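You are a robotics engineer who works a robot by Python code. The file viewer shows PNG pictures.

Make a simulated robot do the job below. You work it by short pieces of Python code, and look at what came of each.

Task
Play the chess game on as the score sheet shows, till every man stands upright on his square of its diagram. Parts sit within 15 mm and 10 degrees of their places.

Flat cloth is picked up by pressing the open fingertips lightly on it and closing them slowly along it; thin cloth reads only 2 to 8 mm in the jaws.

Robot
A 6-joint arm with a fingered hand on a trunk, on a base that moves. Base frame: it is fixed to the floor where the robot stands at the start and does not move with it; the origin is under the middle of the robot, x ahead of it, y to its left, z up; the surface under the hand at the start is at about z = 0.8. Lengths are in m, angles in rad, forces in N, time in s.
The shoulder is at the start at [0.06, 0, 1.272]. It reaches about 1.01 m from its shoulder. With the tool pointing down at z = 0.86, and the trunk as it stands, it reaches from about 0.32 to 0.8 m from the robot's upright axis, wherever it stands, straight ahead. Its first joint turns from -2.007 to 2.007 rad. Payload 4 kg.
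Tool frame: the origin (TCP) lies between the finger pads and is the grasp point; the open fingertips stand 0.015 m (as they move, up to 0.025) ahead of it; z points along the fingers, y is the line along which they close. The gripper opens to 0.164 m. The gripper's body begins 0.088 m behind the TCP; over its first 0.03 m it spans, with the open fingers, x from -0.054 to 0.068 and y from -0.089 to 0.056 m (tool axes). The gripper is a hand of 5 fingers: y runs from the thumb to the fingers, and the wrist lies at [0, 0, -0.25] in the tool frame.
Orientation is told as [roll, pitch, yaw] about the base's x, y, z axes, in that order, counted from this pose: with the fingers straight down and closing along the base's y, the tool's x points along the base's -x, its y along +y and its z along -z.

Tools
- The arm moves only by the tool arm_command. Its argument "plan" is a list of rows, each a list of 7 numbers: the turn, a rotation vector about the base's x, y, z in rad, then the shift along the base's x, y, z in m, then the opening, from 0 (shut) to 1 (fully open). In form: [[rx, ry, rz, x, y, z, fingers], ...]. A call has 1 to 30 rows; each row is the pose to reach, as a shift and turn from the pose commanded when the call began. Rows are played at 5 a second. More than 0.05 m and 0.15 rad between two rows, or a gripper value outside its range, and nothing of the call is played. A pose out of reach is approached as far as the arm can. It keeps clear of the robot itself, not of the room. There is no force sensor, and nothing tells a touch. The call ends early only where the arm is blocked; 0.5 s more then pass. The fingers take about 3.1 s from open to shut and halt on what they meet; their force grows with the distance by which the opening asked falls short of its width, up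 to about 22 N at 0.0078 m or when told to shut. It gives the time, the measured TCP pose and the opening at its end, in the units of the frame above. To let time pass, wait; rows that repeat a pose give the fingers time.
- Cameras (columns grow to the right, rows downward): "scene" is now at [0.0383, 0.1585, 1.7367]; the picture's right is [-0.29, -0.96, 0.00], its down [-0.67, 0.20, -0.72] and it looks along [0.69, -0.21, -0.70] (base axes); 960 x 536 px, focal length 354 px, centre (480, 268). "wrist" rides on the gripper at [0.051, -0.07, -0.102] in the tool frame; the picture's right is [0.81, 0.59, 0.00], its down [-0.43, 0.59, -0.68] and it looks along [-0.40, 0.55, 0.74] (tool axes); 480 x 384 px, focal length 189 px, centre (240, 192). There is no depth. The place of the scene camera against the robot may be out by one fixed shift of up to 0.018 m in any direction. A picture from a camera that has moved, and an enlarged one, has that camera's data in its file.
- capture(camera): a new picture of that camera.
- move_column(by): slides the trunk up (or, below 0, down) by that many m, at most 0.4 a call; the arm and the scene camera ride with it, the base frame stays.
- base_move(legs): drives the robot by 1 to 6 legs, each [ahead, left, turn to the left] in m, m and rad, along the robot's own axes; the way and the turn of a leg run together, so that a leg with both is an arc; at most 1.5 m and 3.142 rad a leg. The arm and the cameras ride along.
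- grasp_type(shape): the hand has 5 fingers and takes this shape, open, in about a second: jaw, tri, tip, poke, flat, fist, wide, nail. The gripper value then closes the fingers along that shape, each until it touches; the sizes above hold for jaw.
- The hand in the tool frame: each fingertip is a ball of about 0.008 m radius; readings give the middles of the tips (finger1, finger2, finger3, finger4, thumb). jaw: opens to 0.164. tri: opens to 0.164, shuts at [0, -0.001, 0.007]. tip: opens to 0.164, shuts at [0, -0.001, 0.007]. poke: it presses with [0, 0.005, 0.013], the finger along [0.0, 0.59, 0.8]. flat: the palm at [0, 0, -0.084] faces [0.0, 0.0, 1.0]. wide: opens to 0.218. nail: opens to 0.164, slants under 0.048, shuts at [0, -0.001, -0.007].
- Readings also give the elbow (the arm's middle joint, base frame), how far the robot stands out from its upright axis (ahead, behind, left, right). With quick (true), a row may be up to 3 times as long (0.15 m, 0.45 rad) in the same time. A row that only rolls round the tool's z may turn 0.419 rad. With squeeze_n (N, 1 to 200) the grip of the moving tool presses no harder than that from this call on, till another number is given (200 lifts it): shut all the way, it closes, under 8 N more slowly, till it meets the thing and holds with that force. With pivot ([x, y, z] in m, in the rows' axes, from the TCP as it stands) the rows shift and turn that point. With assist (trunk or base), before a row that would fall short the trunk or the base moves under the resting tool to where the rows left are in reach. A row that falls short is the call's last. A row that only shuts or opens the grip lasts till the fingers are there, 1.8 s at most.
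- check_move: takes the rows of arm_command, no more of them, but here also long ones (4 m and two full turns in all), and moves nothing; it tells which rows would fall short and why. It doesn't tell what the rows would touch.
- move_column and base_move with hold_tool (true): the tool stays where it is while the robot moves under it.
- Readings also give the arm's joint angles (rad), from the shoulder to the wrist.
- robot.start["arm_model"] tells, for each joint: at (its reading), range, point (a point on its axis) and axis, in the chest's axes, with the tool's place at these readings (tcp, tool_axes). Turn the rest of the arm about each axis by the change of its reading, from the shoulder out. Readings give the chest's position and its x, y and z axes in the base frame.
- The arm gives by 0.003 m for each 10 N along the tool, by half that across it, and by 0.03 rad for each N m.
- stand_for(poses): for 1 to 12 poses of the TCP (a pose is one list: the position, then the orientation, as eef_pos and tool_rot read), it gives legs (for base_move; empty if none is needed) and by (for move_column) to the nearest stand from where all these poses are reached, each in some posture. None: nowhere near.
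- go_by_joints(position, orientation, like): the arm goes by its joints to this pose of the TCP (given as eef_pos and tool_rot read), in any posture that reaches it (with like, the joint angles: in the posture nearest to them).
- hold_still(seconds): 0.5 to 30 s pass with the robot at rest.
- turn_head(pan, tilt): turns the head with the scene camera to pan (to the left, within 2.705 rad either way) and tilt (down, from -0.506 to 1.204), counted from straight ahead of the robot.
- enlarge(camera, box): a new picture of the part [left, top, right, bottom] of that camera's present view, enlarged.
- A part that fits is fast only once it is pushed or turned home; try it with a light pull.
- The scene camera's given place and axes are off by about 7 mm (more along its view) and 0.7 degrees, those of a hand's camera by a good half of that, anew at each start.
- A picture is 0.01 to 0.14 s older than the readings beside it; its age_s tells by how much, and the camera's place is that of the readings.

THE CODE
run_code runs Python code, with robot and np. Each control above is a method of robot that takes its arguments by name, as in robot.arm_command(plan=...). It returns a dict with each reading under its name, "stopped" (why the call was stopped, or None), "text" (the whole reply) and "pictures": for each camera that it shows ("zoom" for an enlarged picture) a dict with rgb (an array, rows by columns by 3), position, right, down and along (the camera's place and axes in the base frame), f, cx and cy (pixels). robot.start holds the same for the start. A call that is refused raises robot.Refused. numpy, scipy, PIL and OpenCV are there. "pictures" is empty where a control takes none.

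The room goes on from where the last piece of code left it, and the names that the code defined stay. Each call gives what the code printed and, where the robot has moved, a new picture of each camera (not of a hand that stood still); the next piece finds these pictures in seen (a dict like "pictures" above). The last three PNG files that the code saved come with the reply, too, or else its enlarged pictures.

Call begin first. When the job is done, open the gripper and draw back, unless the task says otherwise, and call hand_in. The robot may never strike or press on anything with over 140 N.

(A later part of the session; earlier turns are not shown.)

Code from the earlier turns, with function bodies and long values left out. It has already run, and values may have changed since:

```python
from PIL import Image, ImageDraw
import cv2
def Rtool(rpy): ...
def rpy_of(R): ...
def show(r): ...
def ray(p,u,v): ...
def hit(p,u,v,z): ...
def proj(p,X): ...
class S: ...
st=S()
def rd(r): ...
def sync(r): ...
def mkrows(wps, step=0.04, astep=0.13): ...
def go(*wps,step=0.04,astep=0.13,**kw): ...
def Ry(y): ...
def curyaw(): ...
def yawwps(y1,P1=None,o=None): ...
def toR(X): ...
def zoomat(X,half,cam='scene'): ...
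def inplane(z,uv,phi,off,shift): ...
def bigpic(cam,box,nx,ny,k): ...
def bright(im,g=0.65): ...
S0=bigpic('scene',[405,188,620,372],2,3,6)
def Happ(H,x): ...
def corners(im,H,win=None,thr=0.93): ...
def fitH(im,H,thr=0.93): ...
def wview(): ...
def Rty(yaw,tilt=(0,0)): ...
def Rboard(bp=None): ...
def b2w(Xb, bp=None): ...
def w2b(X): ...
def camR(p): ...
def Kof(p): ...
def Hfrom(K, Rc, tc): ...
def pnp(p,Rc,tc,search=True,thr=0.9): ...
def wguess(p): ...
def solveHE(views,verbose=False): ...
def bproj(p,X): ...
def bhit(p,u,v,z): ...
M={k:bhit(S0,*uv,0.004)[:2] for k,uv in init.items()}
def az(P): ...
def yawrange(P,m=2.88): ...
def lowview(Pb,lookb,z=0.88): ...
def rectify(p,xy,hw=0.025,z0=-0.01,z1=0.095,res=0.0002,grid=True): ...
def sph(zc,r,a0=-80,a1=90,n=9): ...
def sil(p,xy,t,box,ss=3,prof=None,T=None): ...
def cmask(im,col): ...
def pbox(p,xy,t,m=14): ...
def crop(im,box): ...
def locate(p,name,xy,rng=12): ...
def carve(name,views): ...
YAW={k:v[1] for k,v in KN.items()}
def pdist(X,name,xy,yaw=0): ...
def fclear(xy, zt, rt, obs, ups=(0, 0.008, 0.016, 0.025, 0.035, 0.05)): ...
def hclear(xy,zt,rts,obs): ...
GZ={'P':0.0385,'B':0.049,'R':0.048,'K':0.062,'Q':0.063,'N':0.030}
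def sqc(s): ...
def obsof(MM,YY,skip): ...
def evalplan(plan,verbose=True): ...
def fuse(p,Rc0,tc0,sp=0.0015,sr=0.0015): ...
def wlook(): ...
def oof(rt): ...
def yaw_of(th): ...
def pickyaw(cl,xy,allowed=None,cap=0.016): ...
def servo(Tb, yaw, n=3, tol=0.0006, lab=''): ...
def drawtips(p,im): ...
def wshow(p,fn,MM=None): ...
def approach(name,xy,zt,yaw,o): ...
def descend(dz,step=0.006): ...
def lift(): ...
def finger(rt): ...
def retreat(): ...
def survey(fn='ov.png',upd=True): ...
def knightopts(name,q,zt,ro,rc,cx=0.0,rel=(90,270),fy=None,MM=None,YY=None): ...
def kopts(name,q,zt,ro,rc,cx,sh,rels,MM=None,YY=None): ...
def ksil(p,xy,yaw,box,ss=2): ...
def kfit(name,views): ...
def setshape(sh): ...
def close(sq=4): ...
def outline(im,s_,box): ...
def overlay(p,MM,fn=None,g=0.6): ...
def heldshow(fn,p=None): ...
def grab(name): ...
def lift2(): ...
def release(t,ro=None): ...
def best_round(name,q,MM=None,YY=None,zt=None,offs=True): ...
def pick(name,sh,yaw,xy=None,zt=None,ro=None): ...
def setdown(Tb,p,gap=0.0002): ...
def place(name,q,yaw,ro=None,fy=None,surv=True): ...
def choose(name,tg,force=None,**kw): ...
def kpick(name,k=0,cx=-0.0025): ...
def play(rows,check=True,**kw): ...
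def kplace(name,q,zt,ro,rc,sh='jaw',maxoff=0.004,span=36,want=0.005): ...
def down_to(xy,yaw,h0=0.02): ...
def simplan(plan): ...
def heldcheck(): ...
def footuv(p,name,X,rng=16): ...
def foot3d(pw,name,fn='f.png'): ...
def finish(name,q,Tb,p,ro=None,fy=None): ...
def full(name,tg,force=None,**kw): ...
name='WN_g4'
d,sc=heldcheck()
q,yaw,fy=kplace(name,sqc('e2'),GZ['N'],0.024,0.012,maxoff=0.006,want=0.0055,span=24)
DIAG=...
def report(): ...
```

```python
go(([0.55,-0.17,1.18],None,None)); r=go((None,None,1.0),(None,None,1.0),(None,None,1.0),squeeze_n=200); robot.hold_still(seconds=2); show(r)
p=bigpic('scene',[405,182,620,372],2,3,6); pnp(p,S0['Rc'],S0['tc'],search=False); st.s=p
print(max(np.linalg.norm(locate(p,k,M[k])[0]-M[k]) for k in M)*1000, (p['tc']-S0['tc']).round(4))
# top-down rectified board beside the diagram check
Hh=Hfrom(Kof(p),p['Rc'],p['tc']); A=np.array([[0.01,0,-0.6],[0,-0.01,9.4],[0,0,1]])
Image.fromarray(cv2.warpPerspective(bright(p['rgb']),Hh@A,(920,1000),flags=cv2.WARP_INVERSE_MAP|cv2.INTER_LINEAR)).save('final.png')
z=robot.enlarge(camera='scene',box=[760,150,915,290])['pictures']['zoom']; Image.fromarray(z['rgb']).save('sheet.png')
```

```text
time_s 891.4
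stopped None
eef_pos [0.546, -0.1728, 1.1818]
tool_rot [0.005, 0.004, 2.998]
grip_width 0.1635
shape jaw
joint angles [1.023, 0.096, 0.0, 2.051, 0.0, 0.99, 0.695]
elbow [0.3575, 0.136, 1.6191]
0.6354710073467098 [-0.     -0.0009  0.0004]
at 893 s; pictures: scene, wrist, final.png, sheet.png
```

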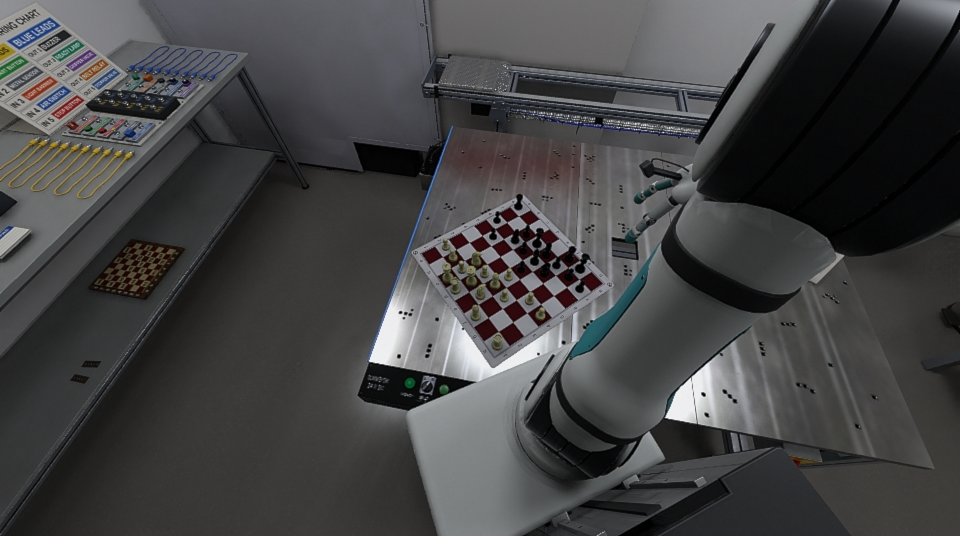

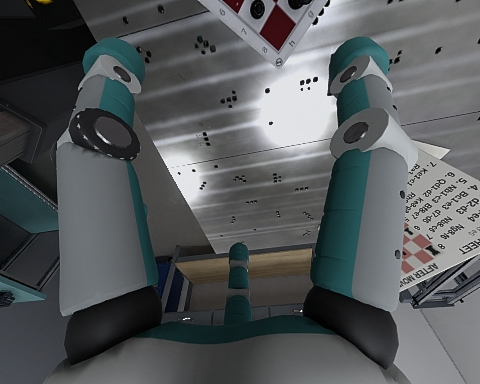

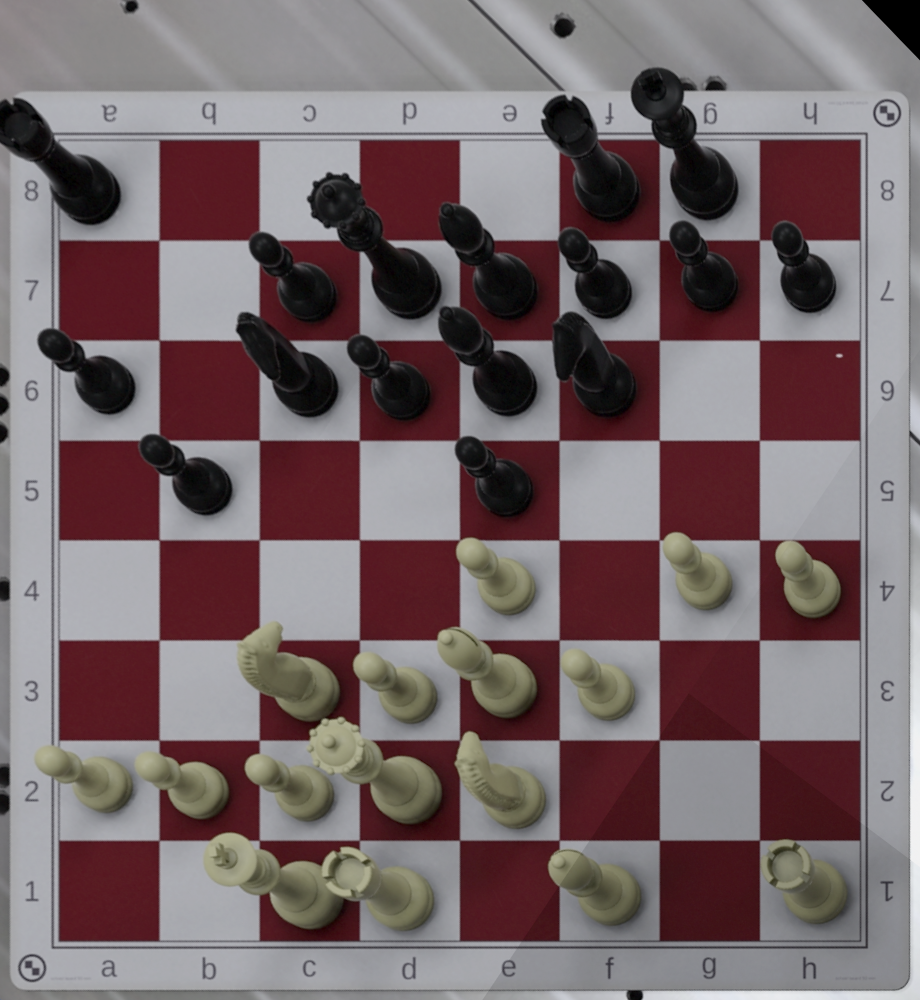

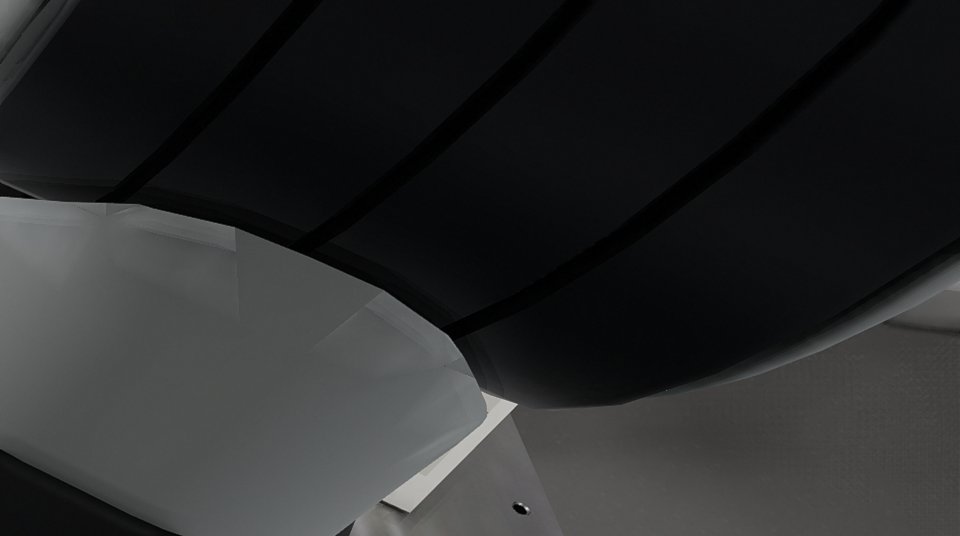

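Request:
hand_in()

```text
Handed in.
```

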